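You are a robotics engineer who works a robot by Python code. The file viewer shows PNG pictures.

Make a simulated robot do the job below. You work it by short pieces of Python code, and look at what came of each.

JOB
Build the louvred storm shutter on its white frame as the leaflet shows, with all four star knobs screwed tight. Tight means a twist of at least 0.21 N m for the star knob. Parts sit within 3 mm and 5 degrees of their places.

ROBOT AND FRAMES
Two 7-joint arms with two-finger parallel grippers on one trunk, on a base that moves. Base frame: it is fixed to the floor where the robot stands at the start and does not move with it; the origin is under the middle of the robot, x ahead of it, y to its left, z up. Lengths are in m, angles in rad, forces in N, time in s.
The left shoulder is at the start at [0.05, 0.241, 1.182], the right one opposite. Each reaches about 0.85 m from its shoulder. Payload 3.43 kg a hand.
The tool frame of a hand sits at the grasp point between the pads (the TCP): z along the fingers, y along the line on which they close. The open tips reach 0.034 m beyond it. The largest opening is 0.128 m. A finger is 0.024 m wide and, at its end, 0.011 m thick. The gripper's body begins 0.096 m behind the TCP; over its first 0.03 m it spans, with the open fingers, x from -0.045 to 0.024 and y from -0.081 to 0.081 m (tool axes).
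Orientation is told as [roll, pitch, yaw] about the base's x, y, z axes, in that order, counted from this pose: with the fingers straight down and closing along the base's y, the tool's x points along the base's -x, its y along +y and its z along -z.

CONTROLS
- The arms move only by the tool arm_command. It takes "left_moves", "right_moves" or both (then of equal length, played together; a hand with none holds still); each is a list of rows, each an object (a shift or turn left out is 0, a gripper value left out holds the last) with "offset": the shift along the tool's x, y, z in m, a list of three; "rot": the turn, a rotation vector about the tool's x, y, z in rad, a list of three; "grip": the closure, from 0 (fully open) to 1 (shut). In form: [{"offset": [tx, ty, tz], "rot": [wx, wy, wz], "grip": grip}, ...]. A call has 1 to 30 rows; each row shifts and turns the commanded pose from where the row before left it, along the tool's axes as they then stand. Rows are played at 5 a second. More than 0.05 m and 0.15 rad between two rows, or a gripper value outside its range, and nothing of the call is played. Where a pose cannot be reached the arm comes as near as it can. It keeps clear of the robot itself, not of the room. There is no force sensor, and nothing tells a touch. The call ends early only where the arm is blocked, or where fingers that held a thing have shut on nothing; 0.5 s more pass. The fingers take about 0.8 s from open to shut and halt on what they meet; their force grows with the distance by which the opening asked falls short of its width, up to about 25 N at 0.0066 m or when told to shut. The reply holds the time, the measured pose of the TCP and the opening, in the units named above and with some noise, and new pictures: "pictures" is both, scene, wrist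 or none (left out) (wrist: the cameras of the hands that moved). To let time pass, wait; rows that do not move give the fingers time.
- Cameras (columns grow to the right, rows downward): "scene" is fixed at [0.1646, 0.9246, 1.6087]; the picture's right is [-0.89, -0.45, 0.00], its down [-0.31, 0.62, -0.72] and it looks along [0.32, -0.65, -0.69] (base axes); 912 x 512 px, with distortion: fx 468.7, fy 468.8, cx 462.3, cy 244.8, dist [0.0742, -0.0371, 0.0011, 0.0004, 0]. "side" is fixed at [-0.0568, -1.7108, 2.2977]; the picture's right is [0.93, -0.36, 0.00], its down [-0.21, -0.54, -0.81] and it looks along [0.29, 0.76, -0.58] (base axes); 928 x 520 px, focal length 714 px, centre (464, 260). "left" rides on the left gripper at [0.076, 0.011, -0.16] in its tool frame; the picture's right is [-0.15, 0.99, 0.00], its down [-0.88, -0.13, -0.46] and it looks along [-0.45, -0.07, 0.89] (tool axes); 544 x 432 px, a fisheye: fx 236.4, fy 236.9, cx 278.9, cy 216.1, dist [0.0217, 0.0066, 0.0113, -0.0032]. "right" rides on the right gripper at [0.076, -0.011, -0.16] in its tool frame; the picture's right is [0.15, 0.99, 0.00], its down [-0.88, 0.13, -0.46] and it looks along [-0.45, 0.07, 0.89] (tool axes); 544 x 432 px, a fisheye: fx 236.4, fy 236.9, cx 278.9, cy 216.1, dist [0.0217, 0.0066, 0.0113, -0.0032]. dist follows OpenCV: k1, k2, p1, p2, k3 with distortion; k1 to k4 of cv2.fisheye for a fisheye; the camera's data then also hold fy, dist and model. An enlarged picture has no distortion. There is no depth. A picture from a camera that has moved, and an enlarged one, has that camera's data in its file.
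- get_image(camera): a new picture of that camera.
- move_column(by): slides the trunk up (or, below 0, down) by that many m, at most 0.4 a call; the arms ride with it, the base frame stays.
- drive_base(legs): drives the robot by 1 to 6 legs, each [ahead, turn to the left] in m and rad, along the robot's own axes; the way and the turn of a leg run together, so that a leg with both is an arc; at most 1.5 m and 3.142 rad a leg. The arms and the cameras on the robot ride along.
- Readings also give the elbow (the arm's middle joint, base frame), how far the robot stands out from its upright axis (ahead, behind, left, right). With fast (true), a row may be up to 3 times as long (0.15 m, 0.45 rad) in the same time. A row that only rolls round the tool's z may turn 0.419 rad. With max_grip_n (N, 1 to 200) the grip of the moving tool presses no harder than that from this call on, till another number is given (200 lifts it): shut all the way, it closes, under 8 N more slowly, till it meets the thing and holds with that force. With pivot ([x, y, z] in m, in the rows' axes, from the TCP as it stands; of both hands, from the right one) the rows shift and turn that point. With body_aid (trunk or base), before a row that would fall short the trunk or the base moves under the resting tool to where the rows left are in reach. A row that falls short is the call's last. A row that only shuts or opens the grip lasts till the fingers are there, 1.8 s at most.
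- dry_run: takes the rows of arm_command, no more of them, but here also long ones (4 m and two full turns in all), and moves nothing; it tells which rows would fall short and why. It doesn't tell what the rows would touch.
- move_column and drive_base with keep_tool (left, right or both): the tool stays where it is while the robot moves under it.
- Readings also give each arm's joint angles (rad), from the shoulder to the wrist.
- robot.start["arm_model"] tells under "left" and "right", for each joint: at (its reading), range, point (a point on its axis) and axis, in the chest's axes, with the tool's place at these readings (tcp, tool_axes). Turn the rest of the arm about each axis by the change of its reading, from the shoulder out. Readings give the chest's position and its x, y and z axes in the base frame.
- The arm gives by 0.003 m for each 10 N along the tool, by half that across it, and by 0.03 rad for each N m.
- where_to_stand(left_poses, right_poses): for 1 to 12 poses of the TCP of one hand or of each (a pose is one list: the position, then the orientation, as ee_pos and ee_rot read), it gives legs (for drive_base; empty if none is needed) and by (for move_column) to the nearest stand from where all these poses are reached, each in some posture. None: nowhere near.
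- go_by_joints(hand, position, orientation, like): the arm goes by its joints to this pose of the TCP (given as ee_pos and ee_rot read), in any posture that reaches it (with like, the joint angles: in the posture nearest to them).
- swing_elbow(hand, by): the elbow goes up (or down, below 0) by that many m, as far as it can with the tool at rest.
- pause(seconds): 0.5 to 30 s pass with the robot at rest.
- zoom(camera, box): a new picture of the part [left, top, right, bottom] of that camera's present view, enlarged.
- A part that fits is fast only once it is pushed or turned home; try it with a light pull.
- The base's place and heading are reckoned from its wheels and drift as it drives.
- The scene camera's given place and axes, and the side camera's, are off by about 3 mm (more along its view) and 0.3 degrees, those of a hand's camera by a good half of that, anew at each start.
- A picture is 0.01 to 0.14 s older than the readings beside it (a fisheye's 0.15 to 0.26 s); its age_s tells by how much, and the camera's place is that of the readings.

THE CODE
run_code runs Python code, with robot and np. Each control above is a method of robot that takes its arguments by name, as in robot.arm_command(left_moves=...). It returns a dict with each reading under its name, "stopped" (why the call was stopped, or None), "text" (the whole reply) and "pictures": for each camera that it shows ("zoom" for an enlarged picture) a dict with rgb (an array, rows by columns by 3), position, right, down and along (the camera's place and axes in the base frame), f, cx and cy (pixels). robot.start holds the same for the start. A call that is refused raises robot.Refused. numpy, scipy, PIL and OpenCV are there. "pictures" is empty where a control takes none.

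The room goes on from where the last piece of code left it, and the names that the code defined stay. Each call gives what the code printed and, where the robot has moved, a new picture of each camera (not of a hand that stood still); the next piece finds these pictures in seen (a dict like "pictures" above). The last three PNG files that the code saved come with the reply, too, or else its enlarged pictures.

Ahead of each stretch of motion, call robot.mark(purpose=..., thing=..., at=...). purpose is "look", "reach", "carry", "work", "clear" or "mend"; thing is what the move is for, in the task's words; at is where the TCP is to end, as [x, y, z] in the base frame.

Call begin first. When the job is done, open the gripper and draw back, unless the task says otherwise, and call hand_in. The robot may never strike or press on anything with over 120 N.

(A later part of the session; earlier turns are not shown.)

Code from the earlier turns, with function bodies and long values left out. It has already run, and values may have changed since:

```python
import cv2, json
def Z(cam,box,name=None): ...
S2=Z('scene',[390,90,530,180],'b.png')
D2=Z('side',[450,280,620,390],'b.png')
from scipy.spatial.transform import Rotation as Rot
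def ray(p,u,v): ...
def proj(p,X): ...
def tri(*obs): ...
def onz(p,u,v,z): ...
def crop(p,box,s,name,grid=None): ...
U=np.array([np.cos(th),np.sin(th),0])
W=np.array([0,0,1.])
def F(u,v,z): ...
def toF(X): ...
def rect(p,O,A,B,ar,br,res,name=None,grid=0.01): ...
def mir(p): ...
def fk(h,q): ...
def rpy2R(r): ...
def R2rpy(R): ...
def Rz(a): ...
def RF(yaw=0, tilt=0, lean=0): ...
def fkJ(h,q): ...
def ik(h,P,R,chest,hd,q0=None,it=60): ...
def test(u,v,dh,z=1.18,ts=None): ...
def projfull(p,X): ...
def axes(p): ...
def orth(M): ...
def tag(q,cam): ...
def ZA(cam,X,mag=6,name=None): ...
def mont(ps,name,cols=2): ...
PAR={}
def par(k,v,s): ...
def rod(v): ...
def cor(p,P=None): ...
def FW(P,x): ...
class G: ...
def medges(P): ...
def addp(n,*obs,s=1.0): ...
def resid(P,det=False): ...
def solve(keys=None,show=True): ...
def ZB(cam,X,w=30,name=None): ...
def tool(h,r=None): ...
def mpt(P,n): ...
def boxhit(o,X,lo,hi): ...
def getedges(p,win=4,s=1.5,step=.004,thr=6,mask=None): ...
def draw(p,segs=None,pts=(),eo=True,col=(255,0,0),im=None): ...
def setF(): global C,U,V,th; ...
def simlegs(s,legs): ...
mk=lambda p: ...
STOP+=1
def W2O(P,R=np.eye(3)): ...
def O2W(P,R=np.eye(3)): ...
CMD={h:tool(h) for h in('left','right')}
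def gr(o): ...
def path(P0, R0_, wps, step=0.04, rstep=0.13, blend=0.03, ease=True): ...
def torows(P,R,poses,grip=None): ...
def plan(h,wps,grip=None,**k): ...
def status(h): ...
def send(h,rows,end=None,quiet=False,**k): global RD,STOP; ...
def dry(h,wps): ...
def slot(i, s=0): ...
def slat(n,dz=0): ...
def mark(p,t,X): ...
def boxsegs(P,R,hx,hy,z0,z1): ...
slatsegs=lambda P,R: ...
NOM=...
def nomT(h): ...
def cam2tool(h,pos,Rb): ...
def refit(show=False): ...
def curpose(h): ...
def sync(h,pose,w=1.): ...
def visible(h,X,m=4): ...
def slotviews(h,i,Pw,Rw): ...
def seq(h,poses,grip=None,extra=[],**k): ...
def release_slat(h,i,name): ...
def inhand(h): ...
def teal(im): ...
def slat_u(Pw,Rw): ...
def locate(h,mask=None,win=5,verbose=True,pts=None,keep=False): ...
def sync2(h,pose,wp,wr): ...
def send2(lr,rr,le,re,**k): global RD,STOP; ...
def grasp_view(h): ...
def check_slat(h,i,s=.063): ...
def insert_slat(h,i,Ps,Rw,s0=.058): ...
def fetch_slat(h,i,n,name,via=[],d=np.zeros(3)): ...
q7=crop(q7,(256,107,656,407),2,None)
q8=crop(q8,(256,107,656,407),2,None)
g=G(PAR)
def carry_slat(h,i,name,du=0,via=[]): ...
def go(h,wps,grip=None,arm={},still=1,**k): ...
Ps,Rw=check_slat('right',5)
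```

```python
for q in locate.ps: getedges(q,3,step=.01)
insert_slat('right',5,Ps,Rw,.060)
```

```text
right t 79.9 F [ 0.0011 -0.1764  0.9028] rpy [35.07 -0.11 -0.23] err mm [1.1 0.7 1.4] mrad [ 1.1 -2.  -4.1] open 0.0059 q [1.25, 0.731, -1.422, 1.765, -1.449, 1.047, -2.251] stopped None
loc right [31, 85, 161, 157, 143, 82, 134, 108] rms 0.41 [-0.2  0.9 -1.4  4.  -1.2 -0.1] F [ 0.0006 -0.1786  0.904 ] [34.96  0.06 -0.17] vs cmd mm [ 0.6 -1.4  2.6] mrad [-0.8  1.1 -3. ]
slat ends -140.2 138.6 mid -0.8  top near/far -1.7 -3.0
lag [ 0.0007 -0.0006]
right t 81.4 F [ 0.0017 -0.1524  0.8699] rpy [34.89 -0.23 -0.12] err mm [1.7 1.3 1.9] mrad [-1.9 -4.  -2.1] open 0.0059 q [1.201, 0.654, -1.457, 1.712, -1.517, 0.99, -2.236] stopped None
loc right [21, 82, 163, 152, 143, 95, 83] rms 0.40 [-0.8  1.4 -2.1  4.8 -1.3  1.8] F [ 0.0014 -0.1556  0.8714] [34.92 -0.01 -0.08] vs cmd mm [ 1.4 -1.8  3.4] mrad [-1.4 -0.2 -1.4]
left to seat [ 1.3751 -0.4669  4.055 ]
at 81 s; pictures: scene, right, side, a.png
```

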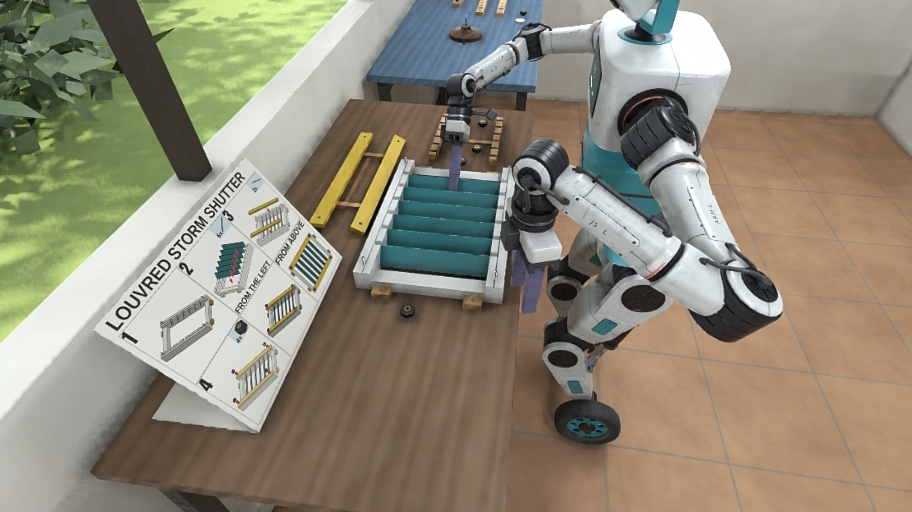

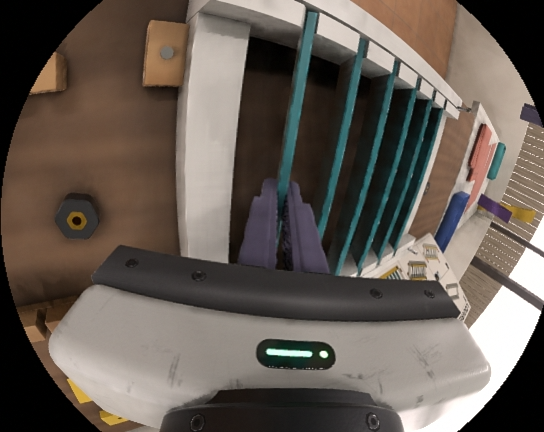

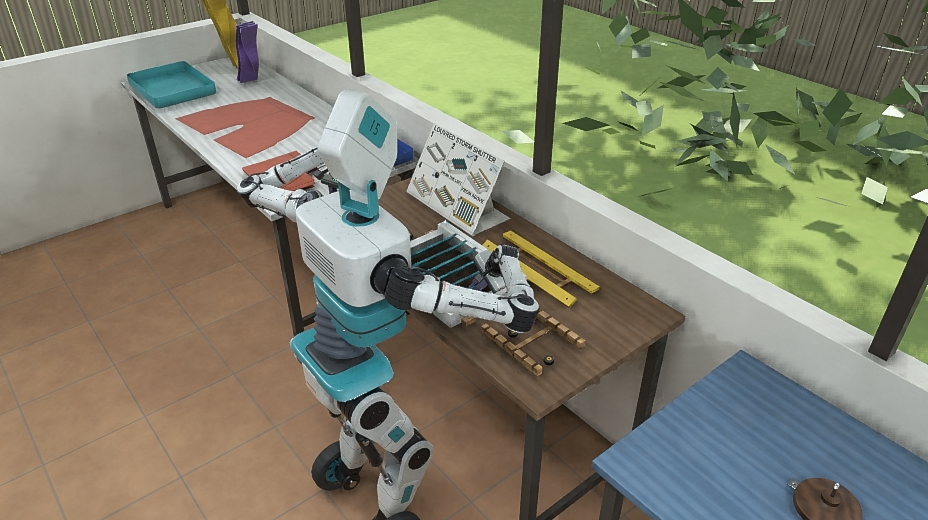

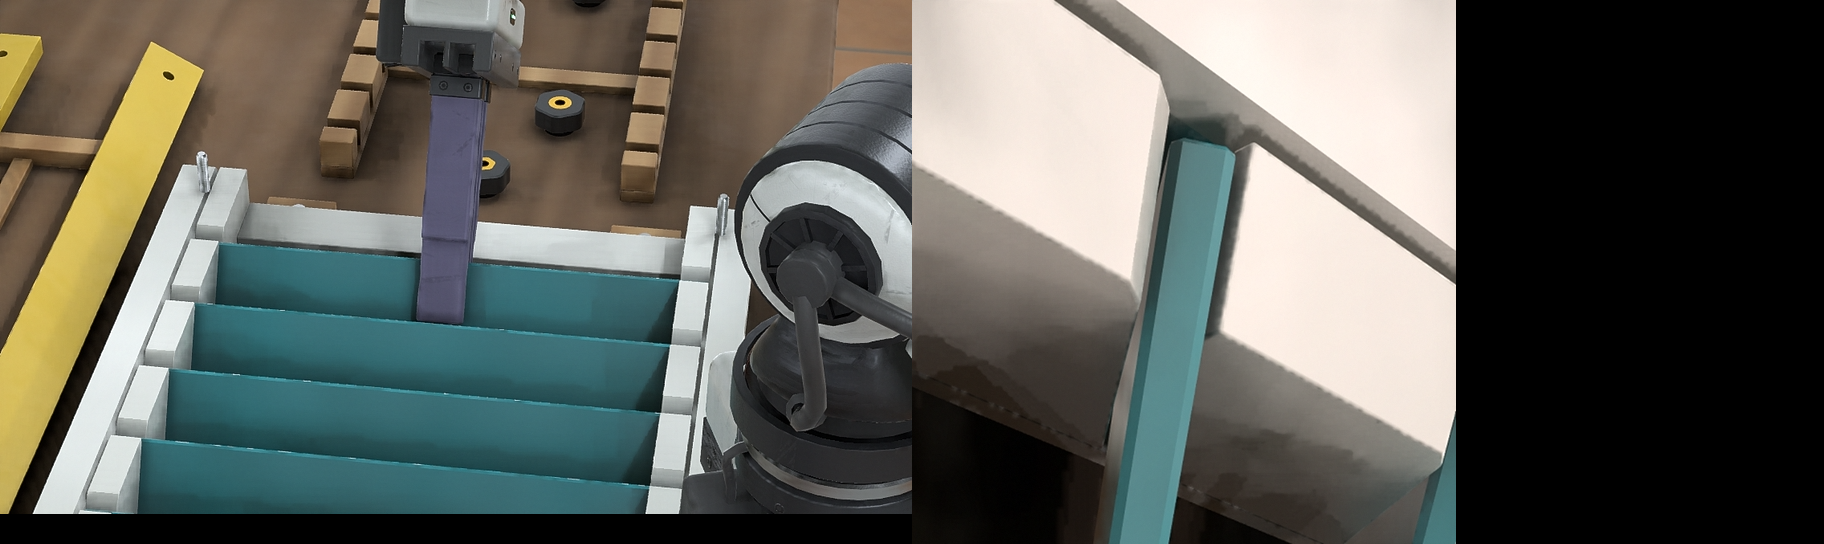

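```python
for q in locate.ps: getedges(q,3,step=.01)
locate('left');
for q in locate.ps: getedges(q,3,step=.012)
refit(show=['left','right','fr','z0','zt','zs','vs','pitch',('stand',1),('right',STOP),('left',STOP),'tip']);g=G(PAR);RS=RF(0,35)
for h in NOM: print(h,nomT(h)[0],np.std([n[0] for n in NOM[h]],0),len(NOM[h]))
for k in('#h1','#h1b','#rA','#rB','#rAb'): print(k,toF(PAR[k]))
def railpose(ha,hb,tilt):
    x=(ha-hb)/np.linalg.norm(ha-hb);z=U*np.sin(tilt)-W*np.cos(tilt);z-=x*(x@z);z/=np.linalg.norm(z)
    return (ha+hb)/2,np.array([x,np.cross(z,x),z]).T
railsegs=lambda P,R:boxsegs(P,R,.22,.018,0,.012)
Pr,Rr=railpose(PAR['#h1'],PAR['#h1b'],np.radians(27.5))
mont([draw(q7,railsegs(Pr,Rr)),draw(q8,railsegs(Pr,Rr))],'a.png')
XO=-.076
gp=lambda d:Pr+Rr@[XO,0,d-.034]
RP=RF(-90)
dry('right',[(slot(5,.085),RS),(gp(-.07),Rr),(gp(.005),Rr),(gp(.005)+W*.1,Rr),(F(-.144,XO,.97),RP),(F(-.144,XO,.91),RP)]);
```

```text
loc left [364, 374, 160, 126, 104, 131, 127] rms 0.23 [-0.6 -2.1  0.5 -0.5  1.   2. ] F [-0.198   0.3278  1.0087] [ 0.29 -0.13 20.  ] vs cmd mm [ 2.  -2.2 -1.3] mrad [ 5.5 -0.4  0.1]
left [ 1.6  0.6  2.2  2.8 -0.8  1.9] +- [0.3 0.3 0.8 1.  1.1 1.1]
right [-0.7 -0.5  0.3  3.  -0.9  0.4] +- [0.3 0.3 0.8 1.  1.  1. ]
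fr [595.4 150.5 316.2] +- [0.6 0.9 1.1]
z0 [820.7] +- [0.8]
zt [872.2] +- [0.8]
vs [196.1] +- [0.4]
zs [895.6] +- [0.8]
pitch [56.] +- [0.1]
tip [11.8 65.1 33.9] +- [0.1 0.3 0.4]
('stand', 1) [-1.5  1.1 -0.3] +- [0.7 0.9 1.3]
('right', 37) [-0.2  0.7 -0.9  1.9 -1.4  1.8] +- [0.6 0.5 0.5 1.  1.  0.9]
('left', 37) [-0.2 -1.4  0.9 -0.   0.6  1.6] +- [0.7 0.6 0.6 1.1 1.2 1. ]
rms 0.32779674858801244
left [ 0.0759  0.0117 -0.1589] [0.0011 0.0008 0.0006] 21
right [ 0.0745 -0.0108 -0.1602] [0.0003 0.0007 0.0008] 12
#h1 [0.2089 0.0289 0.8394]
#h1b [ 0.2088 -0.3633  0.8397]
#rA [ 0.225  -0.3871  0.8486]
#rB [ 0.193 -0.387  0.831]
#rAb [ 0.2306 -0.3871  0.8378]
every row is in reach
at 81 s; pictures: scene, side, a.png
```

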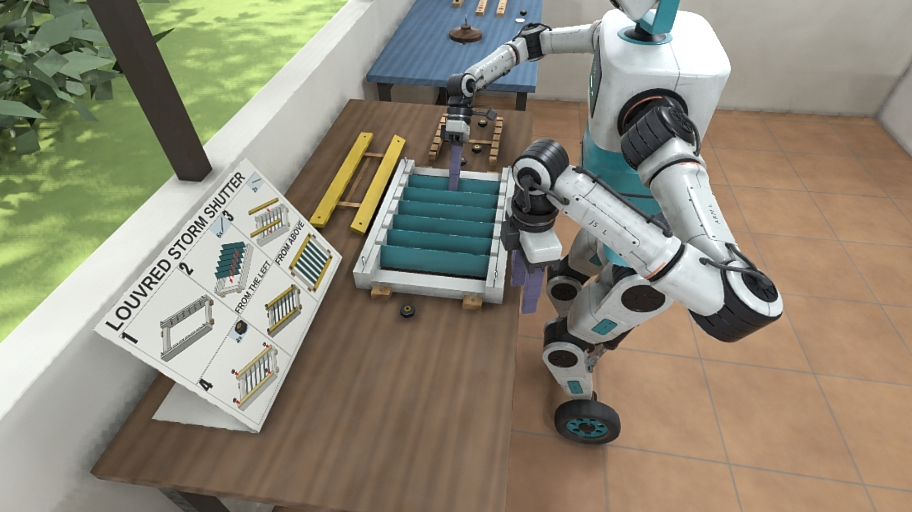

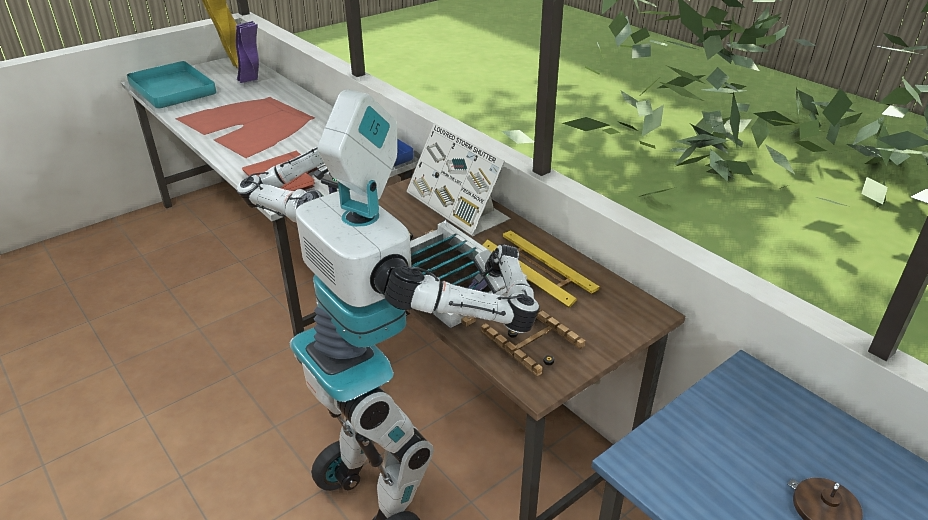

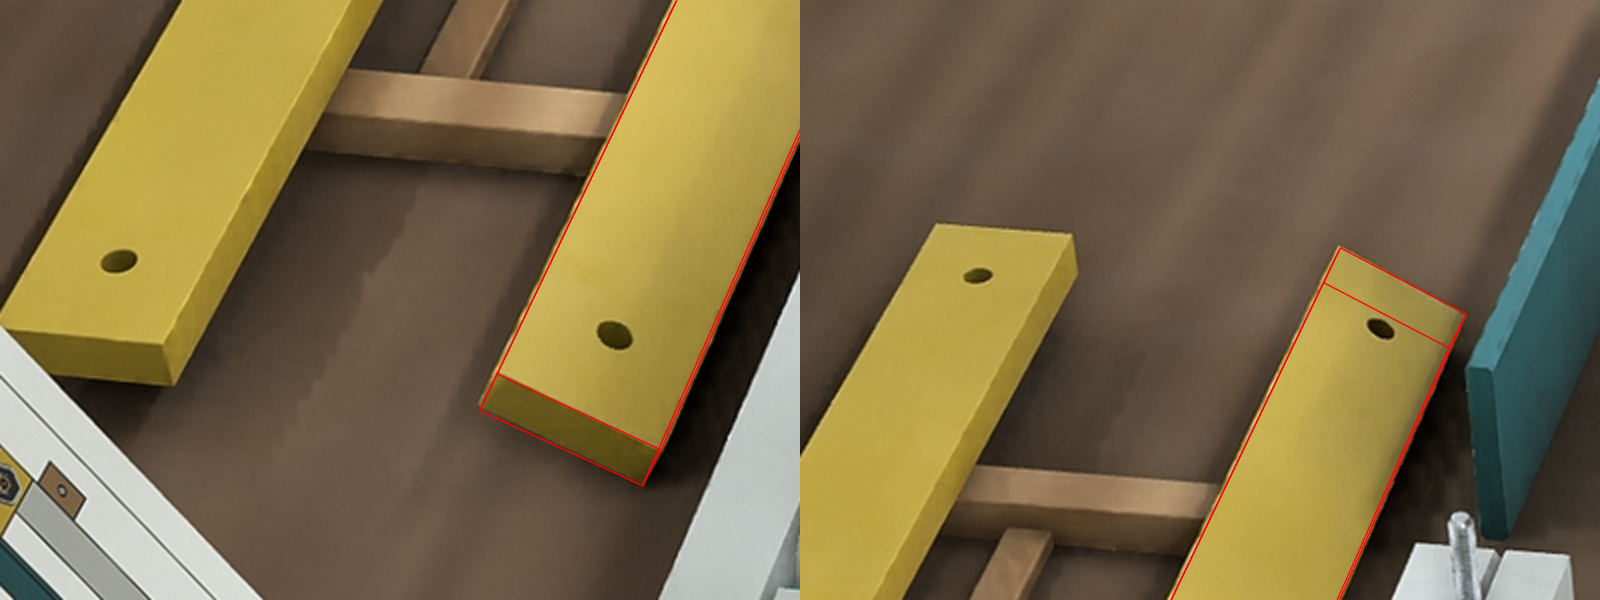

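```python
Pr,Rr=railpose(PAR['#h1'],PAR['#h1b'],np.radians(27.8))
sync2('right',curpose('right'),.8,.3)
release_slat('right',5,'sixth slat')
mark('reach','first yellow rail',gp(.005))
rows,ps=plan('right',[(slot(5,.095),RS),(gp(-.105),Rr),(gp(-.012),Rr)],step=.03)
for r_ in rows[4:]: r_['grip']=gr(.042)
send('right',rows+[dict()],ps[-1])
Pw,Rw=locate('right',pts=[F(.14,-.2,.865),F(.14,-.14,.865),F(.0,-.22,.84),F(-.14,-.2,.865),F(.14,-.08,.865)])
print('rail in tool',Rw.T@(Pr-Pw),Rot.from_matrix(Rw.T@Rr).as_rotvec()*1000)
a=ZB('right',W2O(Pw+Rw@[0,0,.04])[0],55);c=ZA('scene',gp(.02));d=ZA('side',gp(.02))
sg=railsegs(Pr,Rr)+boxsegs(Pw,Rw,.012,.022,.033,.034)
mont([draw(a,sg),crop(dict(c,rgb=draw(c,sg)),(320,121,592,393),2,None),crop(dict(d,rgb=draw(d,sg)),(328,124,600,396),2,None)],'a.png',3)
mont([ZA('side',F(.05,0,.86),5)],'b.png')
```

```text
right t 86.5 F [ 0.188  -0.2428  0.8784] rpy [ 27.9   -0.23 -89.87] err mm [ 0.6  0.4 -1.9] mrad [-3.3 -1.8  2.5] open 0.0419 q [1.36, 0.396, -1.538, 1.318, -2.154, 1.187, -0.578] stopped None
loc right [9, 8, 49] rms 0.75 [-0.2  1.7 -0.5 -1.1  0.7 -1.3] F [ 0.1889 -0.2431  0.8803] [ 27.92  -0.22 -89.74] vs cmd mm [1.5 0.1 0. ] mrad [-3.1 -2.1  4.8]
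rail in tool [ 0.076  -0.001   0.0453] [2.0551 0.4935 5.6907]
at 86 s; pictures: scene, right, side, a.png, b.png
```

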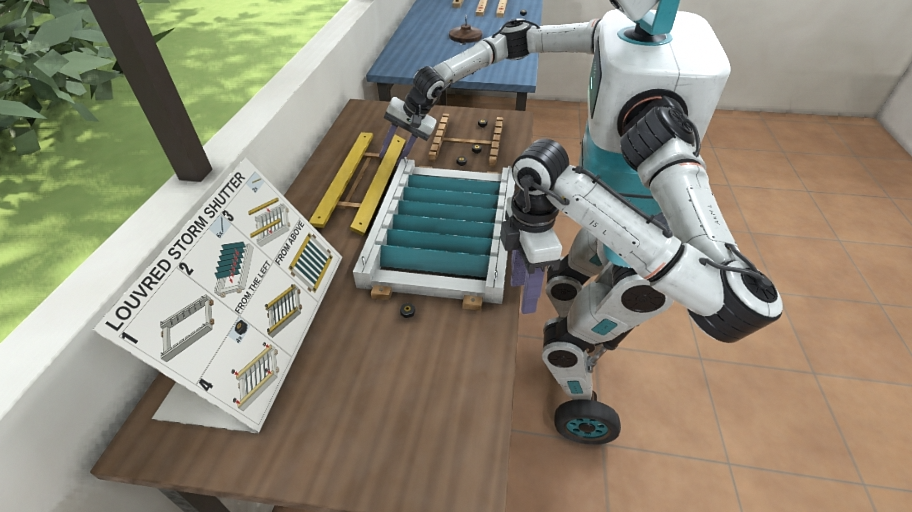

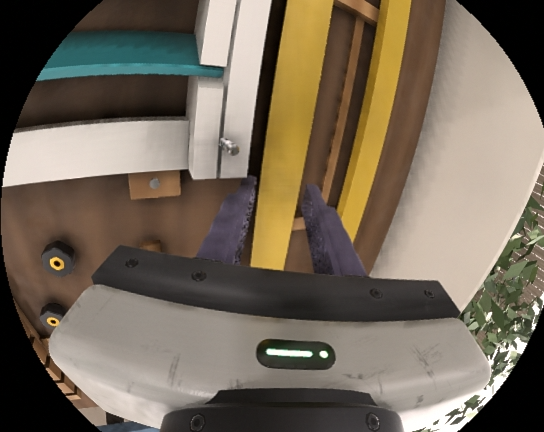

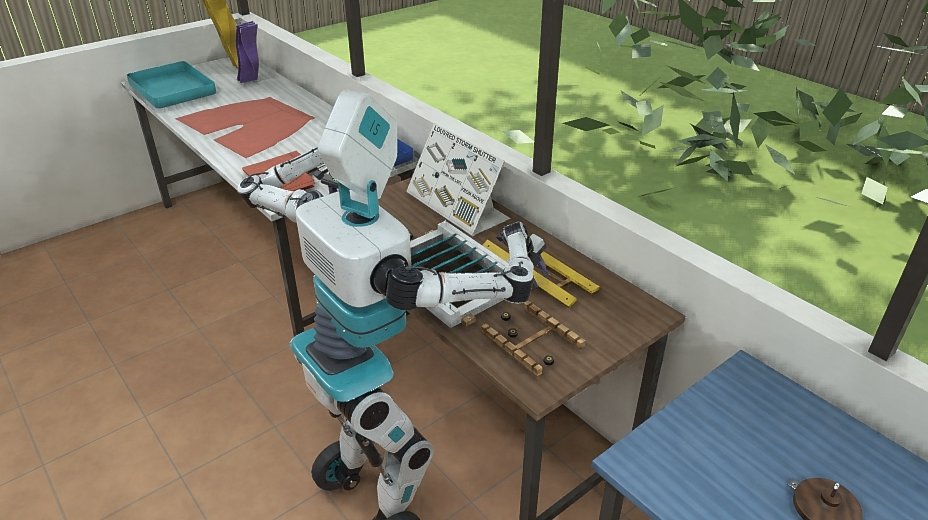

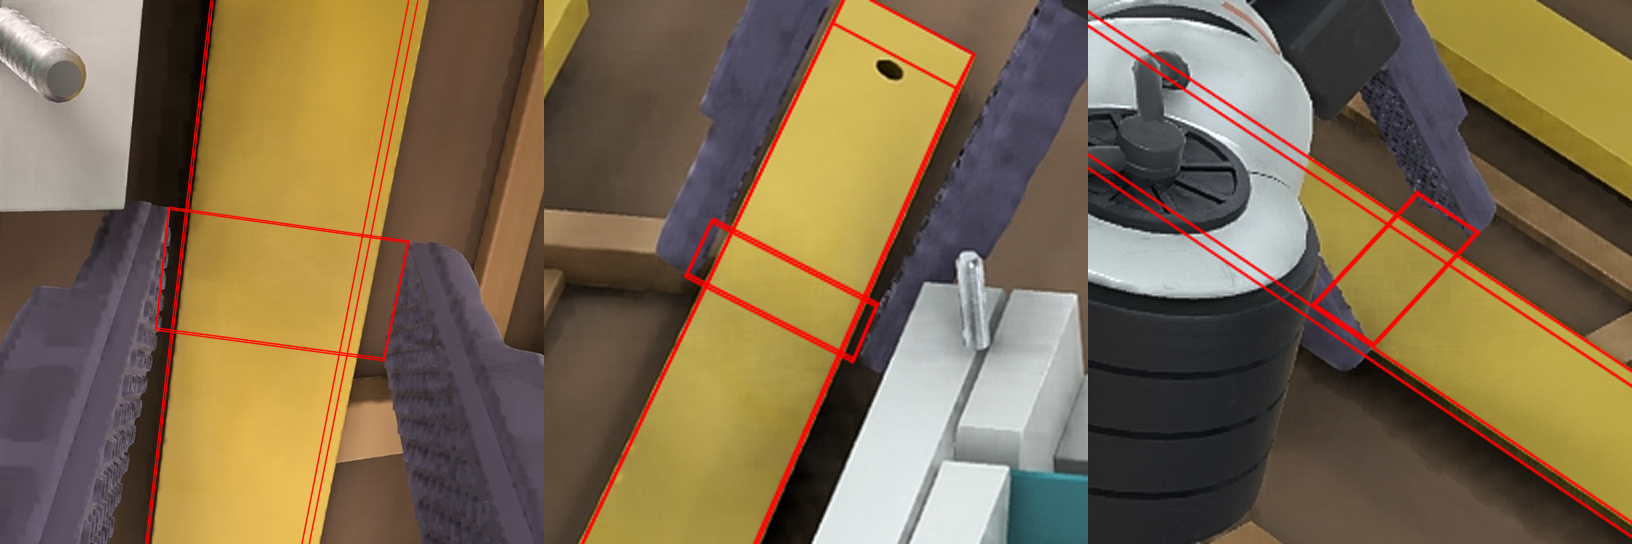

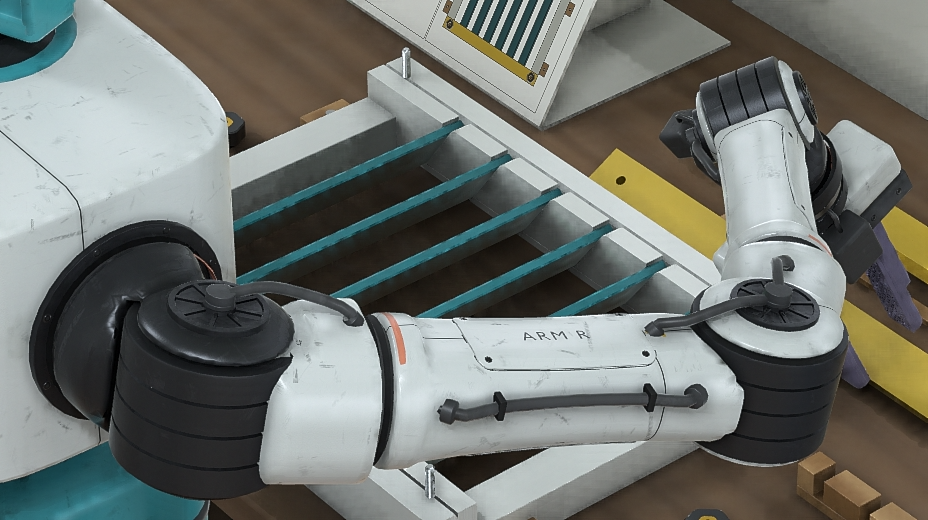

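```python
def rel(h,rows,**k):
    P,R=CMD[h]
    for r_ in rows: P=P+R@np.array(r_.get('offset',[0,0,0]));R=R@rod(r_.get('rot',[0,0,0]))
    send(h,rows,(P,R),**k)
rel('right',[dict(offset=[0,.0006,.006],rot=[0,0,.003]),dict(offset=[0,0,.005]),dict(offset=[0,0,.003]),dict(offset=[0,-.0003,.0022],grip=1.),dict(),dict()])
Pw,Rw=locate('right',pts=[F(.14,-.2,.865),F(.14,-.14,.865),F(.0,-.22,.84),F(-.14,-.2,.865),F(.14,-.08,.865)])
print('rail in tool',Rw.T@(Pr-Pw),Rot.from_matrix(Rw.T@Rr).as_rotvec()*1000)
railsegs=lambda P,R:boxsegs(P,R,.22,.0185,0,.012)
a=ZB('right',W2O(Pw+Rw@[0,0,.03])[0],45);c=ZA('scene',gp(.03));d=ZA('side',gp(.03))
sg=boxsegs(Pw,Rw,.012,.0185,.033,.034)
mont([draw(a,sg+railsegs(Pr,Rr)),crop(c,(365,166,547,348),3,None),crop(d,(373,169,555,351),3,None)],'a.png',3)
```

```text
right t 87.9 F [ 0.1965 -0.2418  0.8674] rpy [ 27.9   -0.06 -90.04] err mm [1.3 1.4 1.3] mrad [-1.7 -1.8  2.2] open 0.0365 q [1.342, 0.372, -1.543, 1.262, -2.159, 1.157, -0.593] stopped None
loc right [10, 8, 47] rms 0.62 [-0.6  1.3  0.6 -1.4  0.3 -0.4] F [ 0.1958 -0.2427  0.8681] [ 27.9   -0.28 -89.96] vs cmd mm [0.6 0.5 2. ] mrad [-5.6 -1.8  3.7]
rail in tool [ 0.0756 -0.0016  0.0311] [1.8244 3.2034 2.8755]
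at 88 s; pictures: scene, right, side, a.png
```

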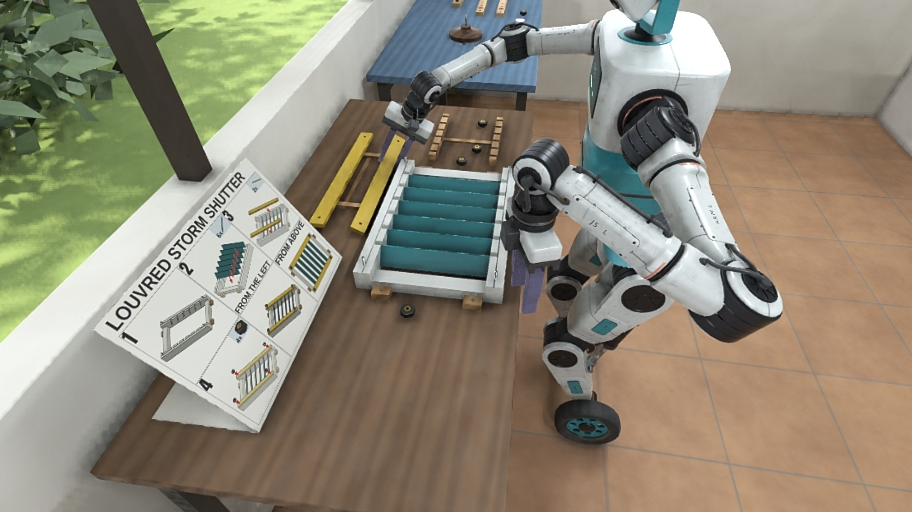

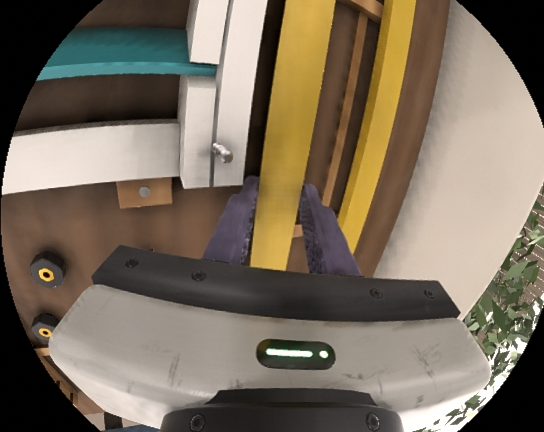

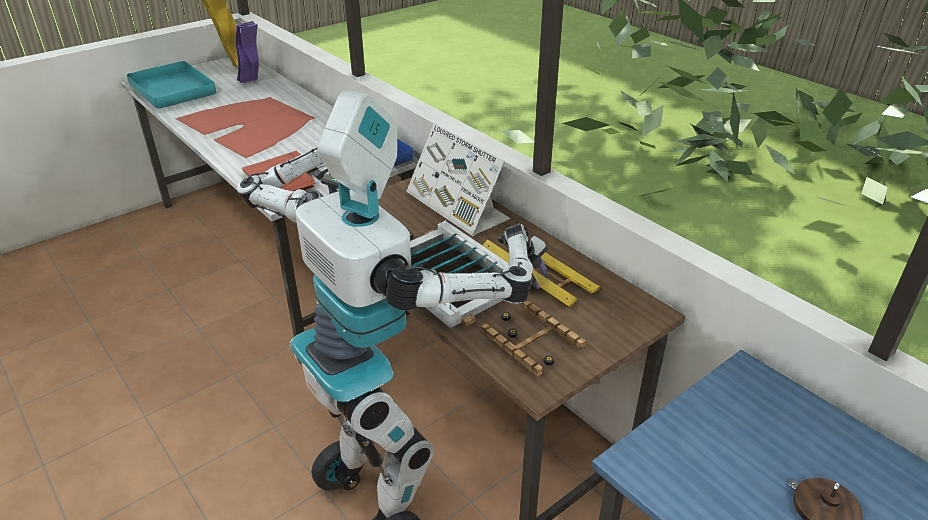

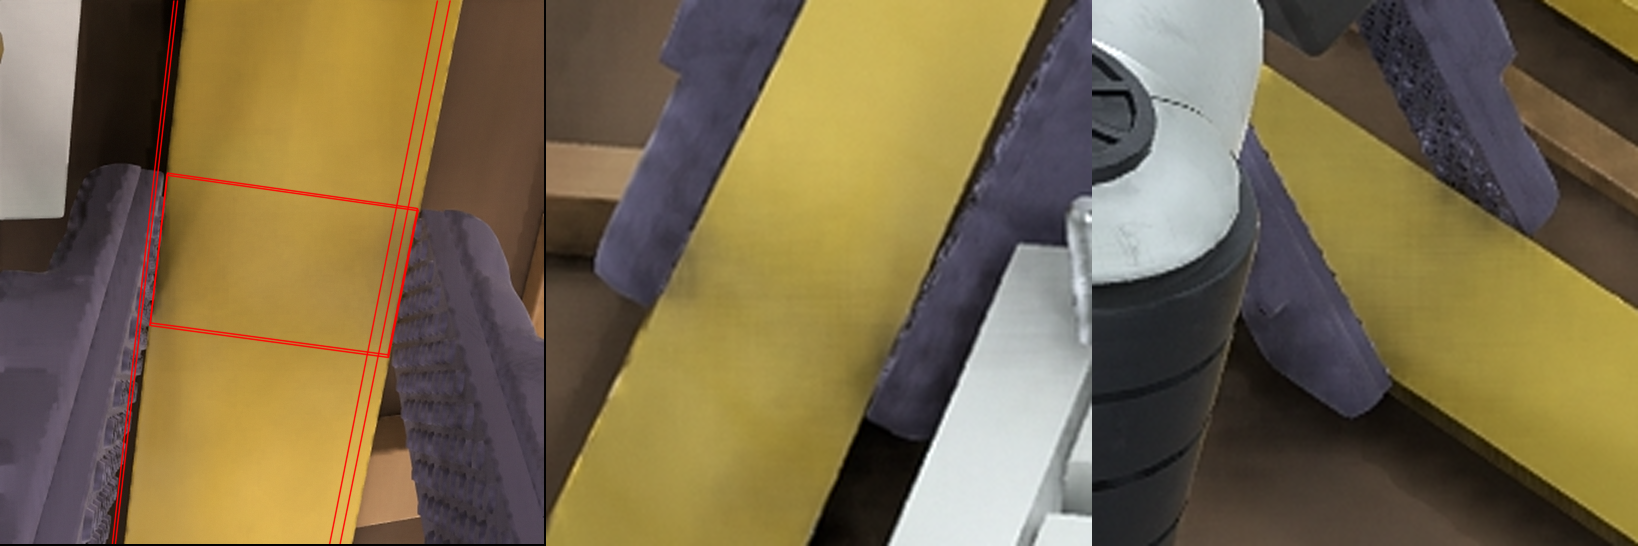

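```python
rel('right',[dict(grip=gr(.040)),dict(offset=[0,0,.002]),dict(offset=[0,0,.0016]),dict(),dict(grip=1.)])
Pw,Rw=locate('right',pts=[F(.14,-.2,.865),F(.14,-.14,.865),F(.0,-.22,.84),F(-.14,-.2,.865),F(.14,-.08,.865)])
print('rail in tool',Rw.T@(Pr-Pw),Rot.from_matrix(Rw.T@Rr).as_rotvec()*1000)
a=ZB('right',W2O(Pw+Rw@[0,0,.03])[0],45);c=ZA('scene',gp(.03));d=ZA('side',gp(.03))
sg=boxsegs(Pw,Rw,.012,.0185,.033,.034)
mont([draw(a,sg+railsegs(Pr,Rr)),crop(c,(365,166,547,348),3,None),crop(d,(373,169,555,351),3,None)],'a.png',3)
mont(locate.ims,'b.png',3)
```

```text
right t 89.6 F [ 0.1957 -0.2423  0.8651] rpy [ 27.96  -0.06 -89.87] err mm [-1.2  1.   2.2] mrad [-1.7 -2.8  5.2] open 0.0365 q [1.337, 0.37, -1.545, 1.255, -2.162, 1.148, -0.597] stopped None
loc right [17, 7, 38] rms 0.97 [ 0.3  2.1  0.9 -1.5  0.9 -1. ] F [ 0.1976 -0.2426  0.8652] [ 28.    -0.17 -89.78] vs cmd mm [0.7 0.6 2.3] mrad [-3.7 -3.4  6.7]
rail in tool [ 0.0754 -0.0017  0.0279] [3.4518 0.1862 4.6642]
at 90 s; pictures: scene, side, a.png, b.png
```

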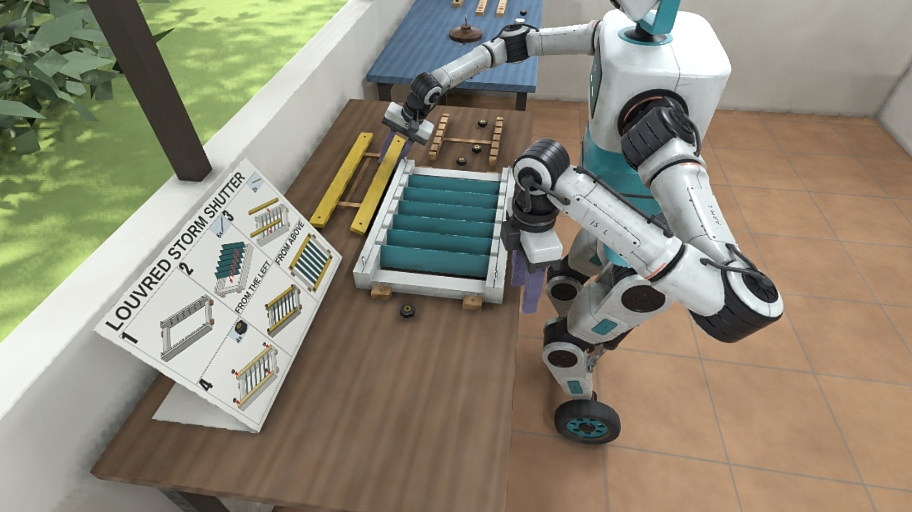

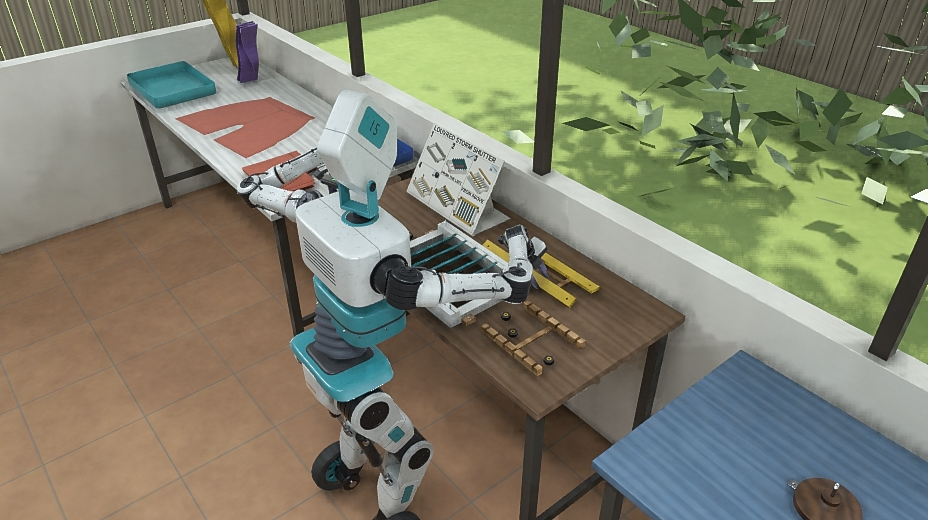

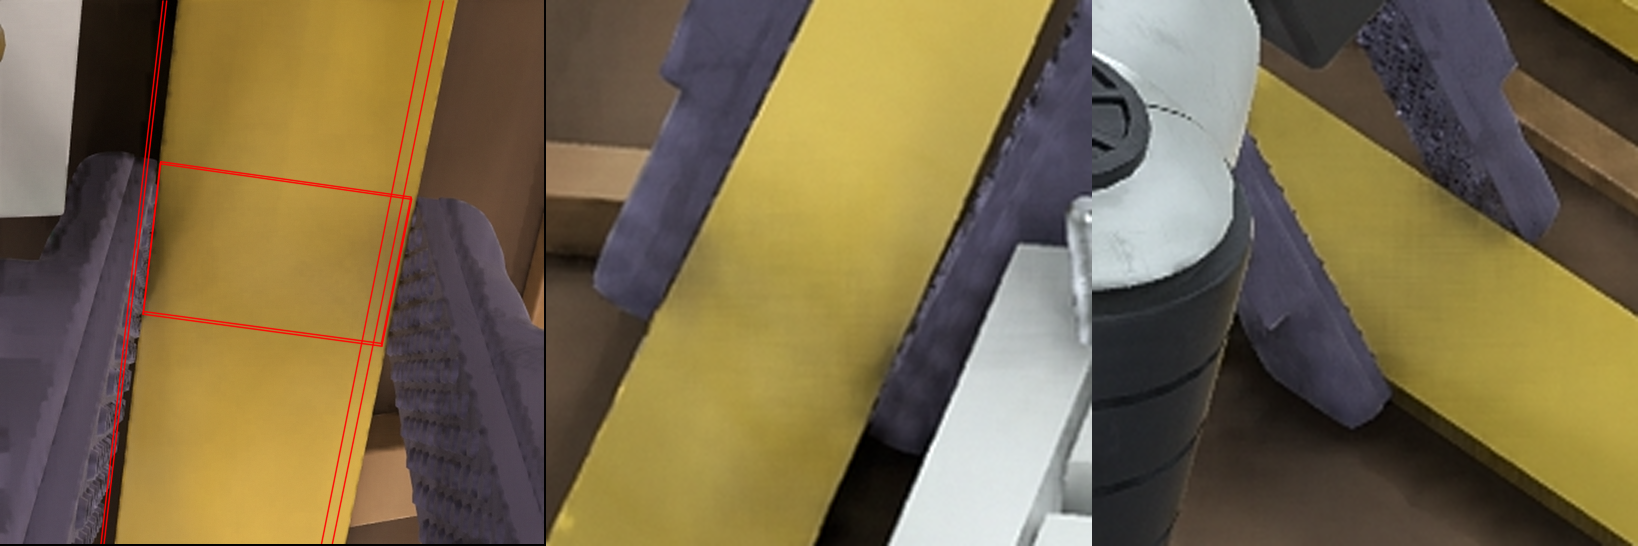

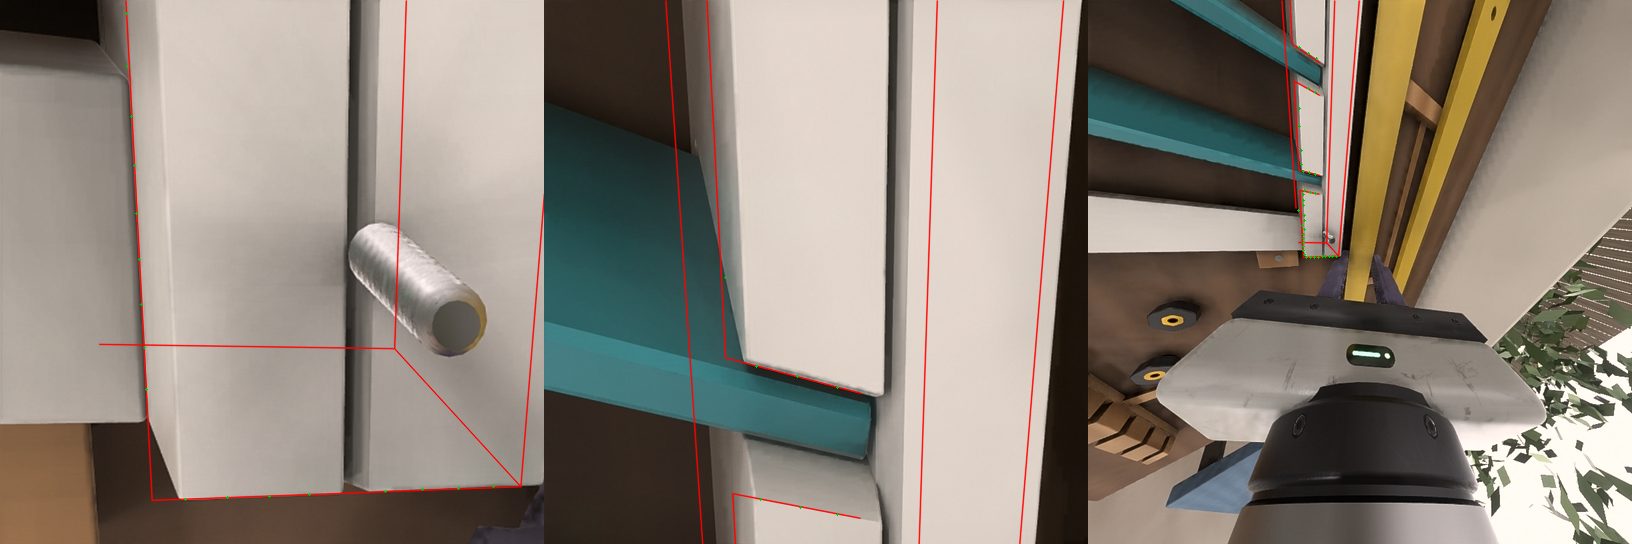

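```python
sync2('right',O2W(*tool('right')),.7,.5)
mark('carry','first yellow rail',F(-.144,XO,g.zt+.04))
P_,R_=O2W(*CMD['right'])
seq('right',[(P_+W*z,R_) for z in(.003,.008,.015,.022,.026)],extra=[dict()])
def hole(p,X,r=.012,ret=False):
    c=cor(p);uv=proj(c,X);s=c['f']/np.linalg.norm(X-c['position']);n=int(r*s)
    x0,y0=int(uv[0])-n,int(uv[1])-n
    if x0<0 or y0<0: return None
    im=p['rgb'][y0:y0+2*n,x0:x0+2*n].astype(float)
    if im.size==0: return None
    y=(im[...,0]+im[...,1])/2-im[...,2];ym=y>45
    if ym.sum()<20: return None
    ref=np.median(y[ym]);m=(y<.6*ref).astype(np.uint8);k,lab,st,ce=cv2.connectedComponentsWithStats(m);best=None
    for i in range(1,k):
        x,yy,w,h,ar=st[i]
        if x==0 or yy==0 or x+w>=m.shape[1] or yy+h>=m.shape[0] or ar<.2*np.pi*(.00375*s)**2: continue
        if best is None or ar>st[best][4]: best=i
    return None if best is None else ce[best]+[x0,y0]
def findhole(X,cams=('scene','side'),r=.014):
    obs=[];ims=[]
    for cam in cams:
        p=ZA(cam,X) if cam in('scene','side') else ZB(cam,W2O(X)[0],20)
        uv=hole(p,X,r);c=proj(cor(p),X) if uv is None else uv;n=68 if cam in('scene','side') else 136
        x0=int(np.clip(c[0]-n,0,p['rgb'].shape[1]-2*n));y0=int(np.clip(c[1]-n,0,p['rgb'].shape[0]-2*n));q=crop(p,(x0,y0,x0+2*n,y0+2*n),272/n,None);ims.append(q)
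        if uv is not None: obs.append((cor(p),*uv));q['uv']=(uv-[x0,y0]+.5)*272/n-.5
    if len(obs)>1: Y,e=tri(*obs)
    elif obs: Y,e=onz(*obs[0],X[2]),'one view'
    else: Y,e=X,'not seen'
    print('hole',toF(Y),e,'pred',toF(X),[('uv' in q) for q in ims]);return Y,ims
Pw,Rw=inhand('right')
HL,i1=findhole(Pw+Rw@[.196-XO,0,.0285]);HR,i2=findhole(Pw+Rw@[-.196-XO,0,.0285])
print(Rw.T@(HL-Pw),Rw.T@(HR-Pw));mont(i1+i2,'a.png',4)
```

```text
right t 91.1 F [ 0.1991 -0.242   0.888 ] rpy [ 27.96  -0.23 -90.27] err mm [ 3.1  0.5 -2.4] mrad [-3.9 -1.4 -4.4] open 0.0365 q [1.375, 0.372, -1.529, 1.267, -2.136, 1.192, -0.604] stopped None
hole [0.2136 0.0286 0.8614] [0.1323 0.1323] pred [0.2144 0.0311 0.8613] [True, True]
hole [ 0.2107 -0.3638  0.8627] [0.01 0.01] pred [ 0.2123 -0.3608  0.8627] [True, True]
[ 0.2694 -0.0006  0.0281] [-0.123  -0.0015  0.0278]
at 91 s; pictures: scene, right, side
```

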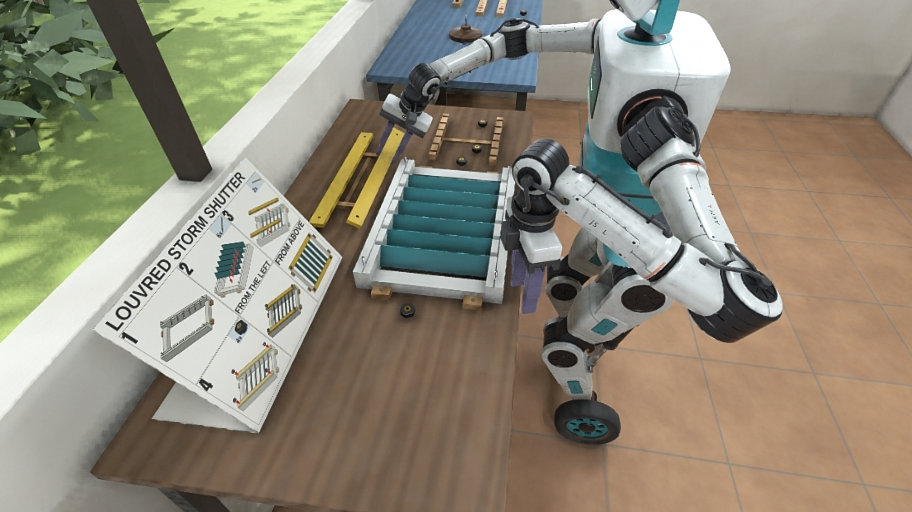

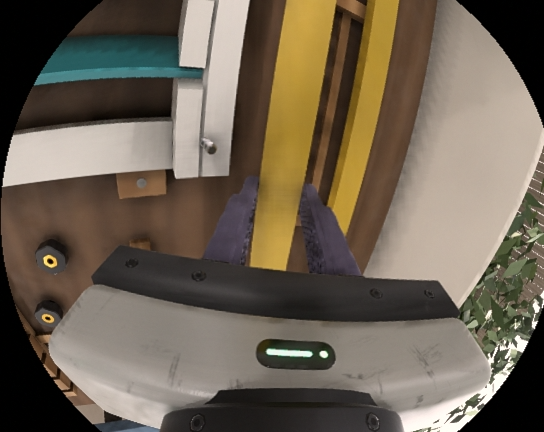

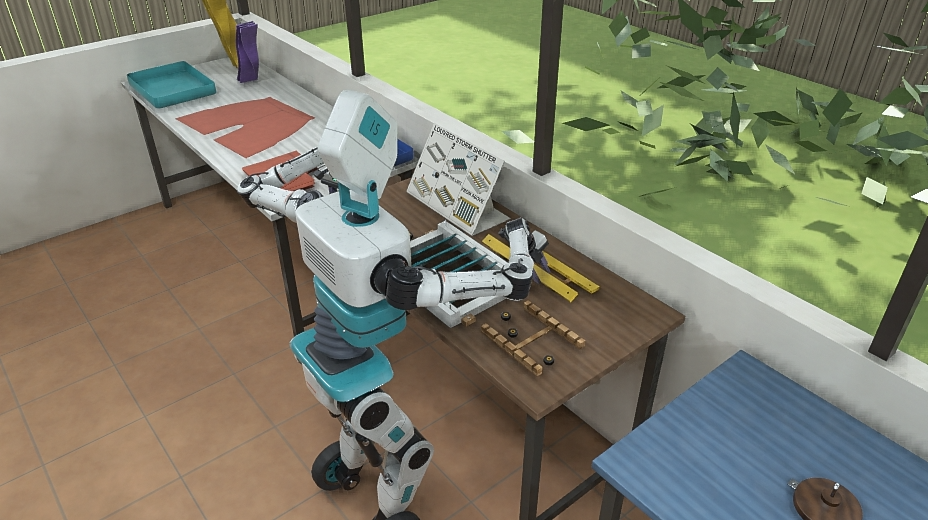

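```python
RP=RF(-90);XO=-.0735
sync2('right',(Pw,Rw),.7,.5)
P_,R_=O2W(*CMD['right'])
zh=g.zs+.006+.012+.028
go('right',[(P_+W*.085,R_),(F(-g.us,XO,zh+.025),RP),(F(-g.us,XO,zh),RP)],step=.028,rstep=.08,blend=.02)
Pw,Rw=inhand('right')
def railcheck(su,Pw,Rw,XO,dz,camsL,camsR):
    HL,i1=findhole(Pw+Rw@[.196-XO,0,dz],camsL);HR,i2=findhole(Pw+Rw@[-.196-XO,0,dz],camsR)
    n='F' if su>0 else 'N';SLt,SRt=mpt(PAR,'stud'+n+'L'),mpt(PAR,'stud'+n+'R')
    print('in tool',Rw.T@(HL-Pw),Rw.T@(HR-Pw),'len',np.linalg.norm(HL-HR));print('hole - stud top, mm',(toF(HL)-toF(SLt))*1000,(toF(HR)-toF(SRt))*1000)
    mont([draw(q,[],[S*[1,1,0]+W*H[2]]) for ims,S,H in((i1,SLt,HL),(i2,SRt,HR)) for q in ims],'h%d.png'%STOP,3)
    return HL,HR
HL,HR=railcheck(-1,Pw,Rw,XO,.028,('scene','left'),('scene','side','left'))
```

```text
right t 95.2 F [-0.1452 -0.0711  0.9416] rpy [  0.17  -0.06 -89.93] err mm [-1.7  2.4  0. ] mrad [-1.  -3.   1.2] open 0.0365 q [1.475, 0.079, -1.506, 1.911, -1.646, 1.656, 0.227] stopped None
hole [-0.1449  0.1983  0.9124] [1.4237 1.4237] pred [-0.1449  0.1991  0.9137] [True, True]
hole [-0.1466 -0.1927  0.9127] [0.071 0.071] pred [-0.1445 -0.1929  0.914 ] [True, True, False]
in tool [0.2686 0.     0.0293] [-0.1223 -0.002   0.0293] len 0.39098540648262853
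hole - stud top, mm [-1.4742  2.1074 16.8287] [-3.13    3.4185 17.1411]
at 95 s; pictures: scene, right, side, h43.png
```

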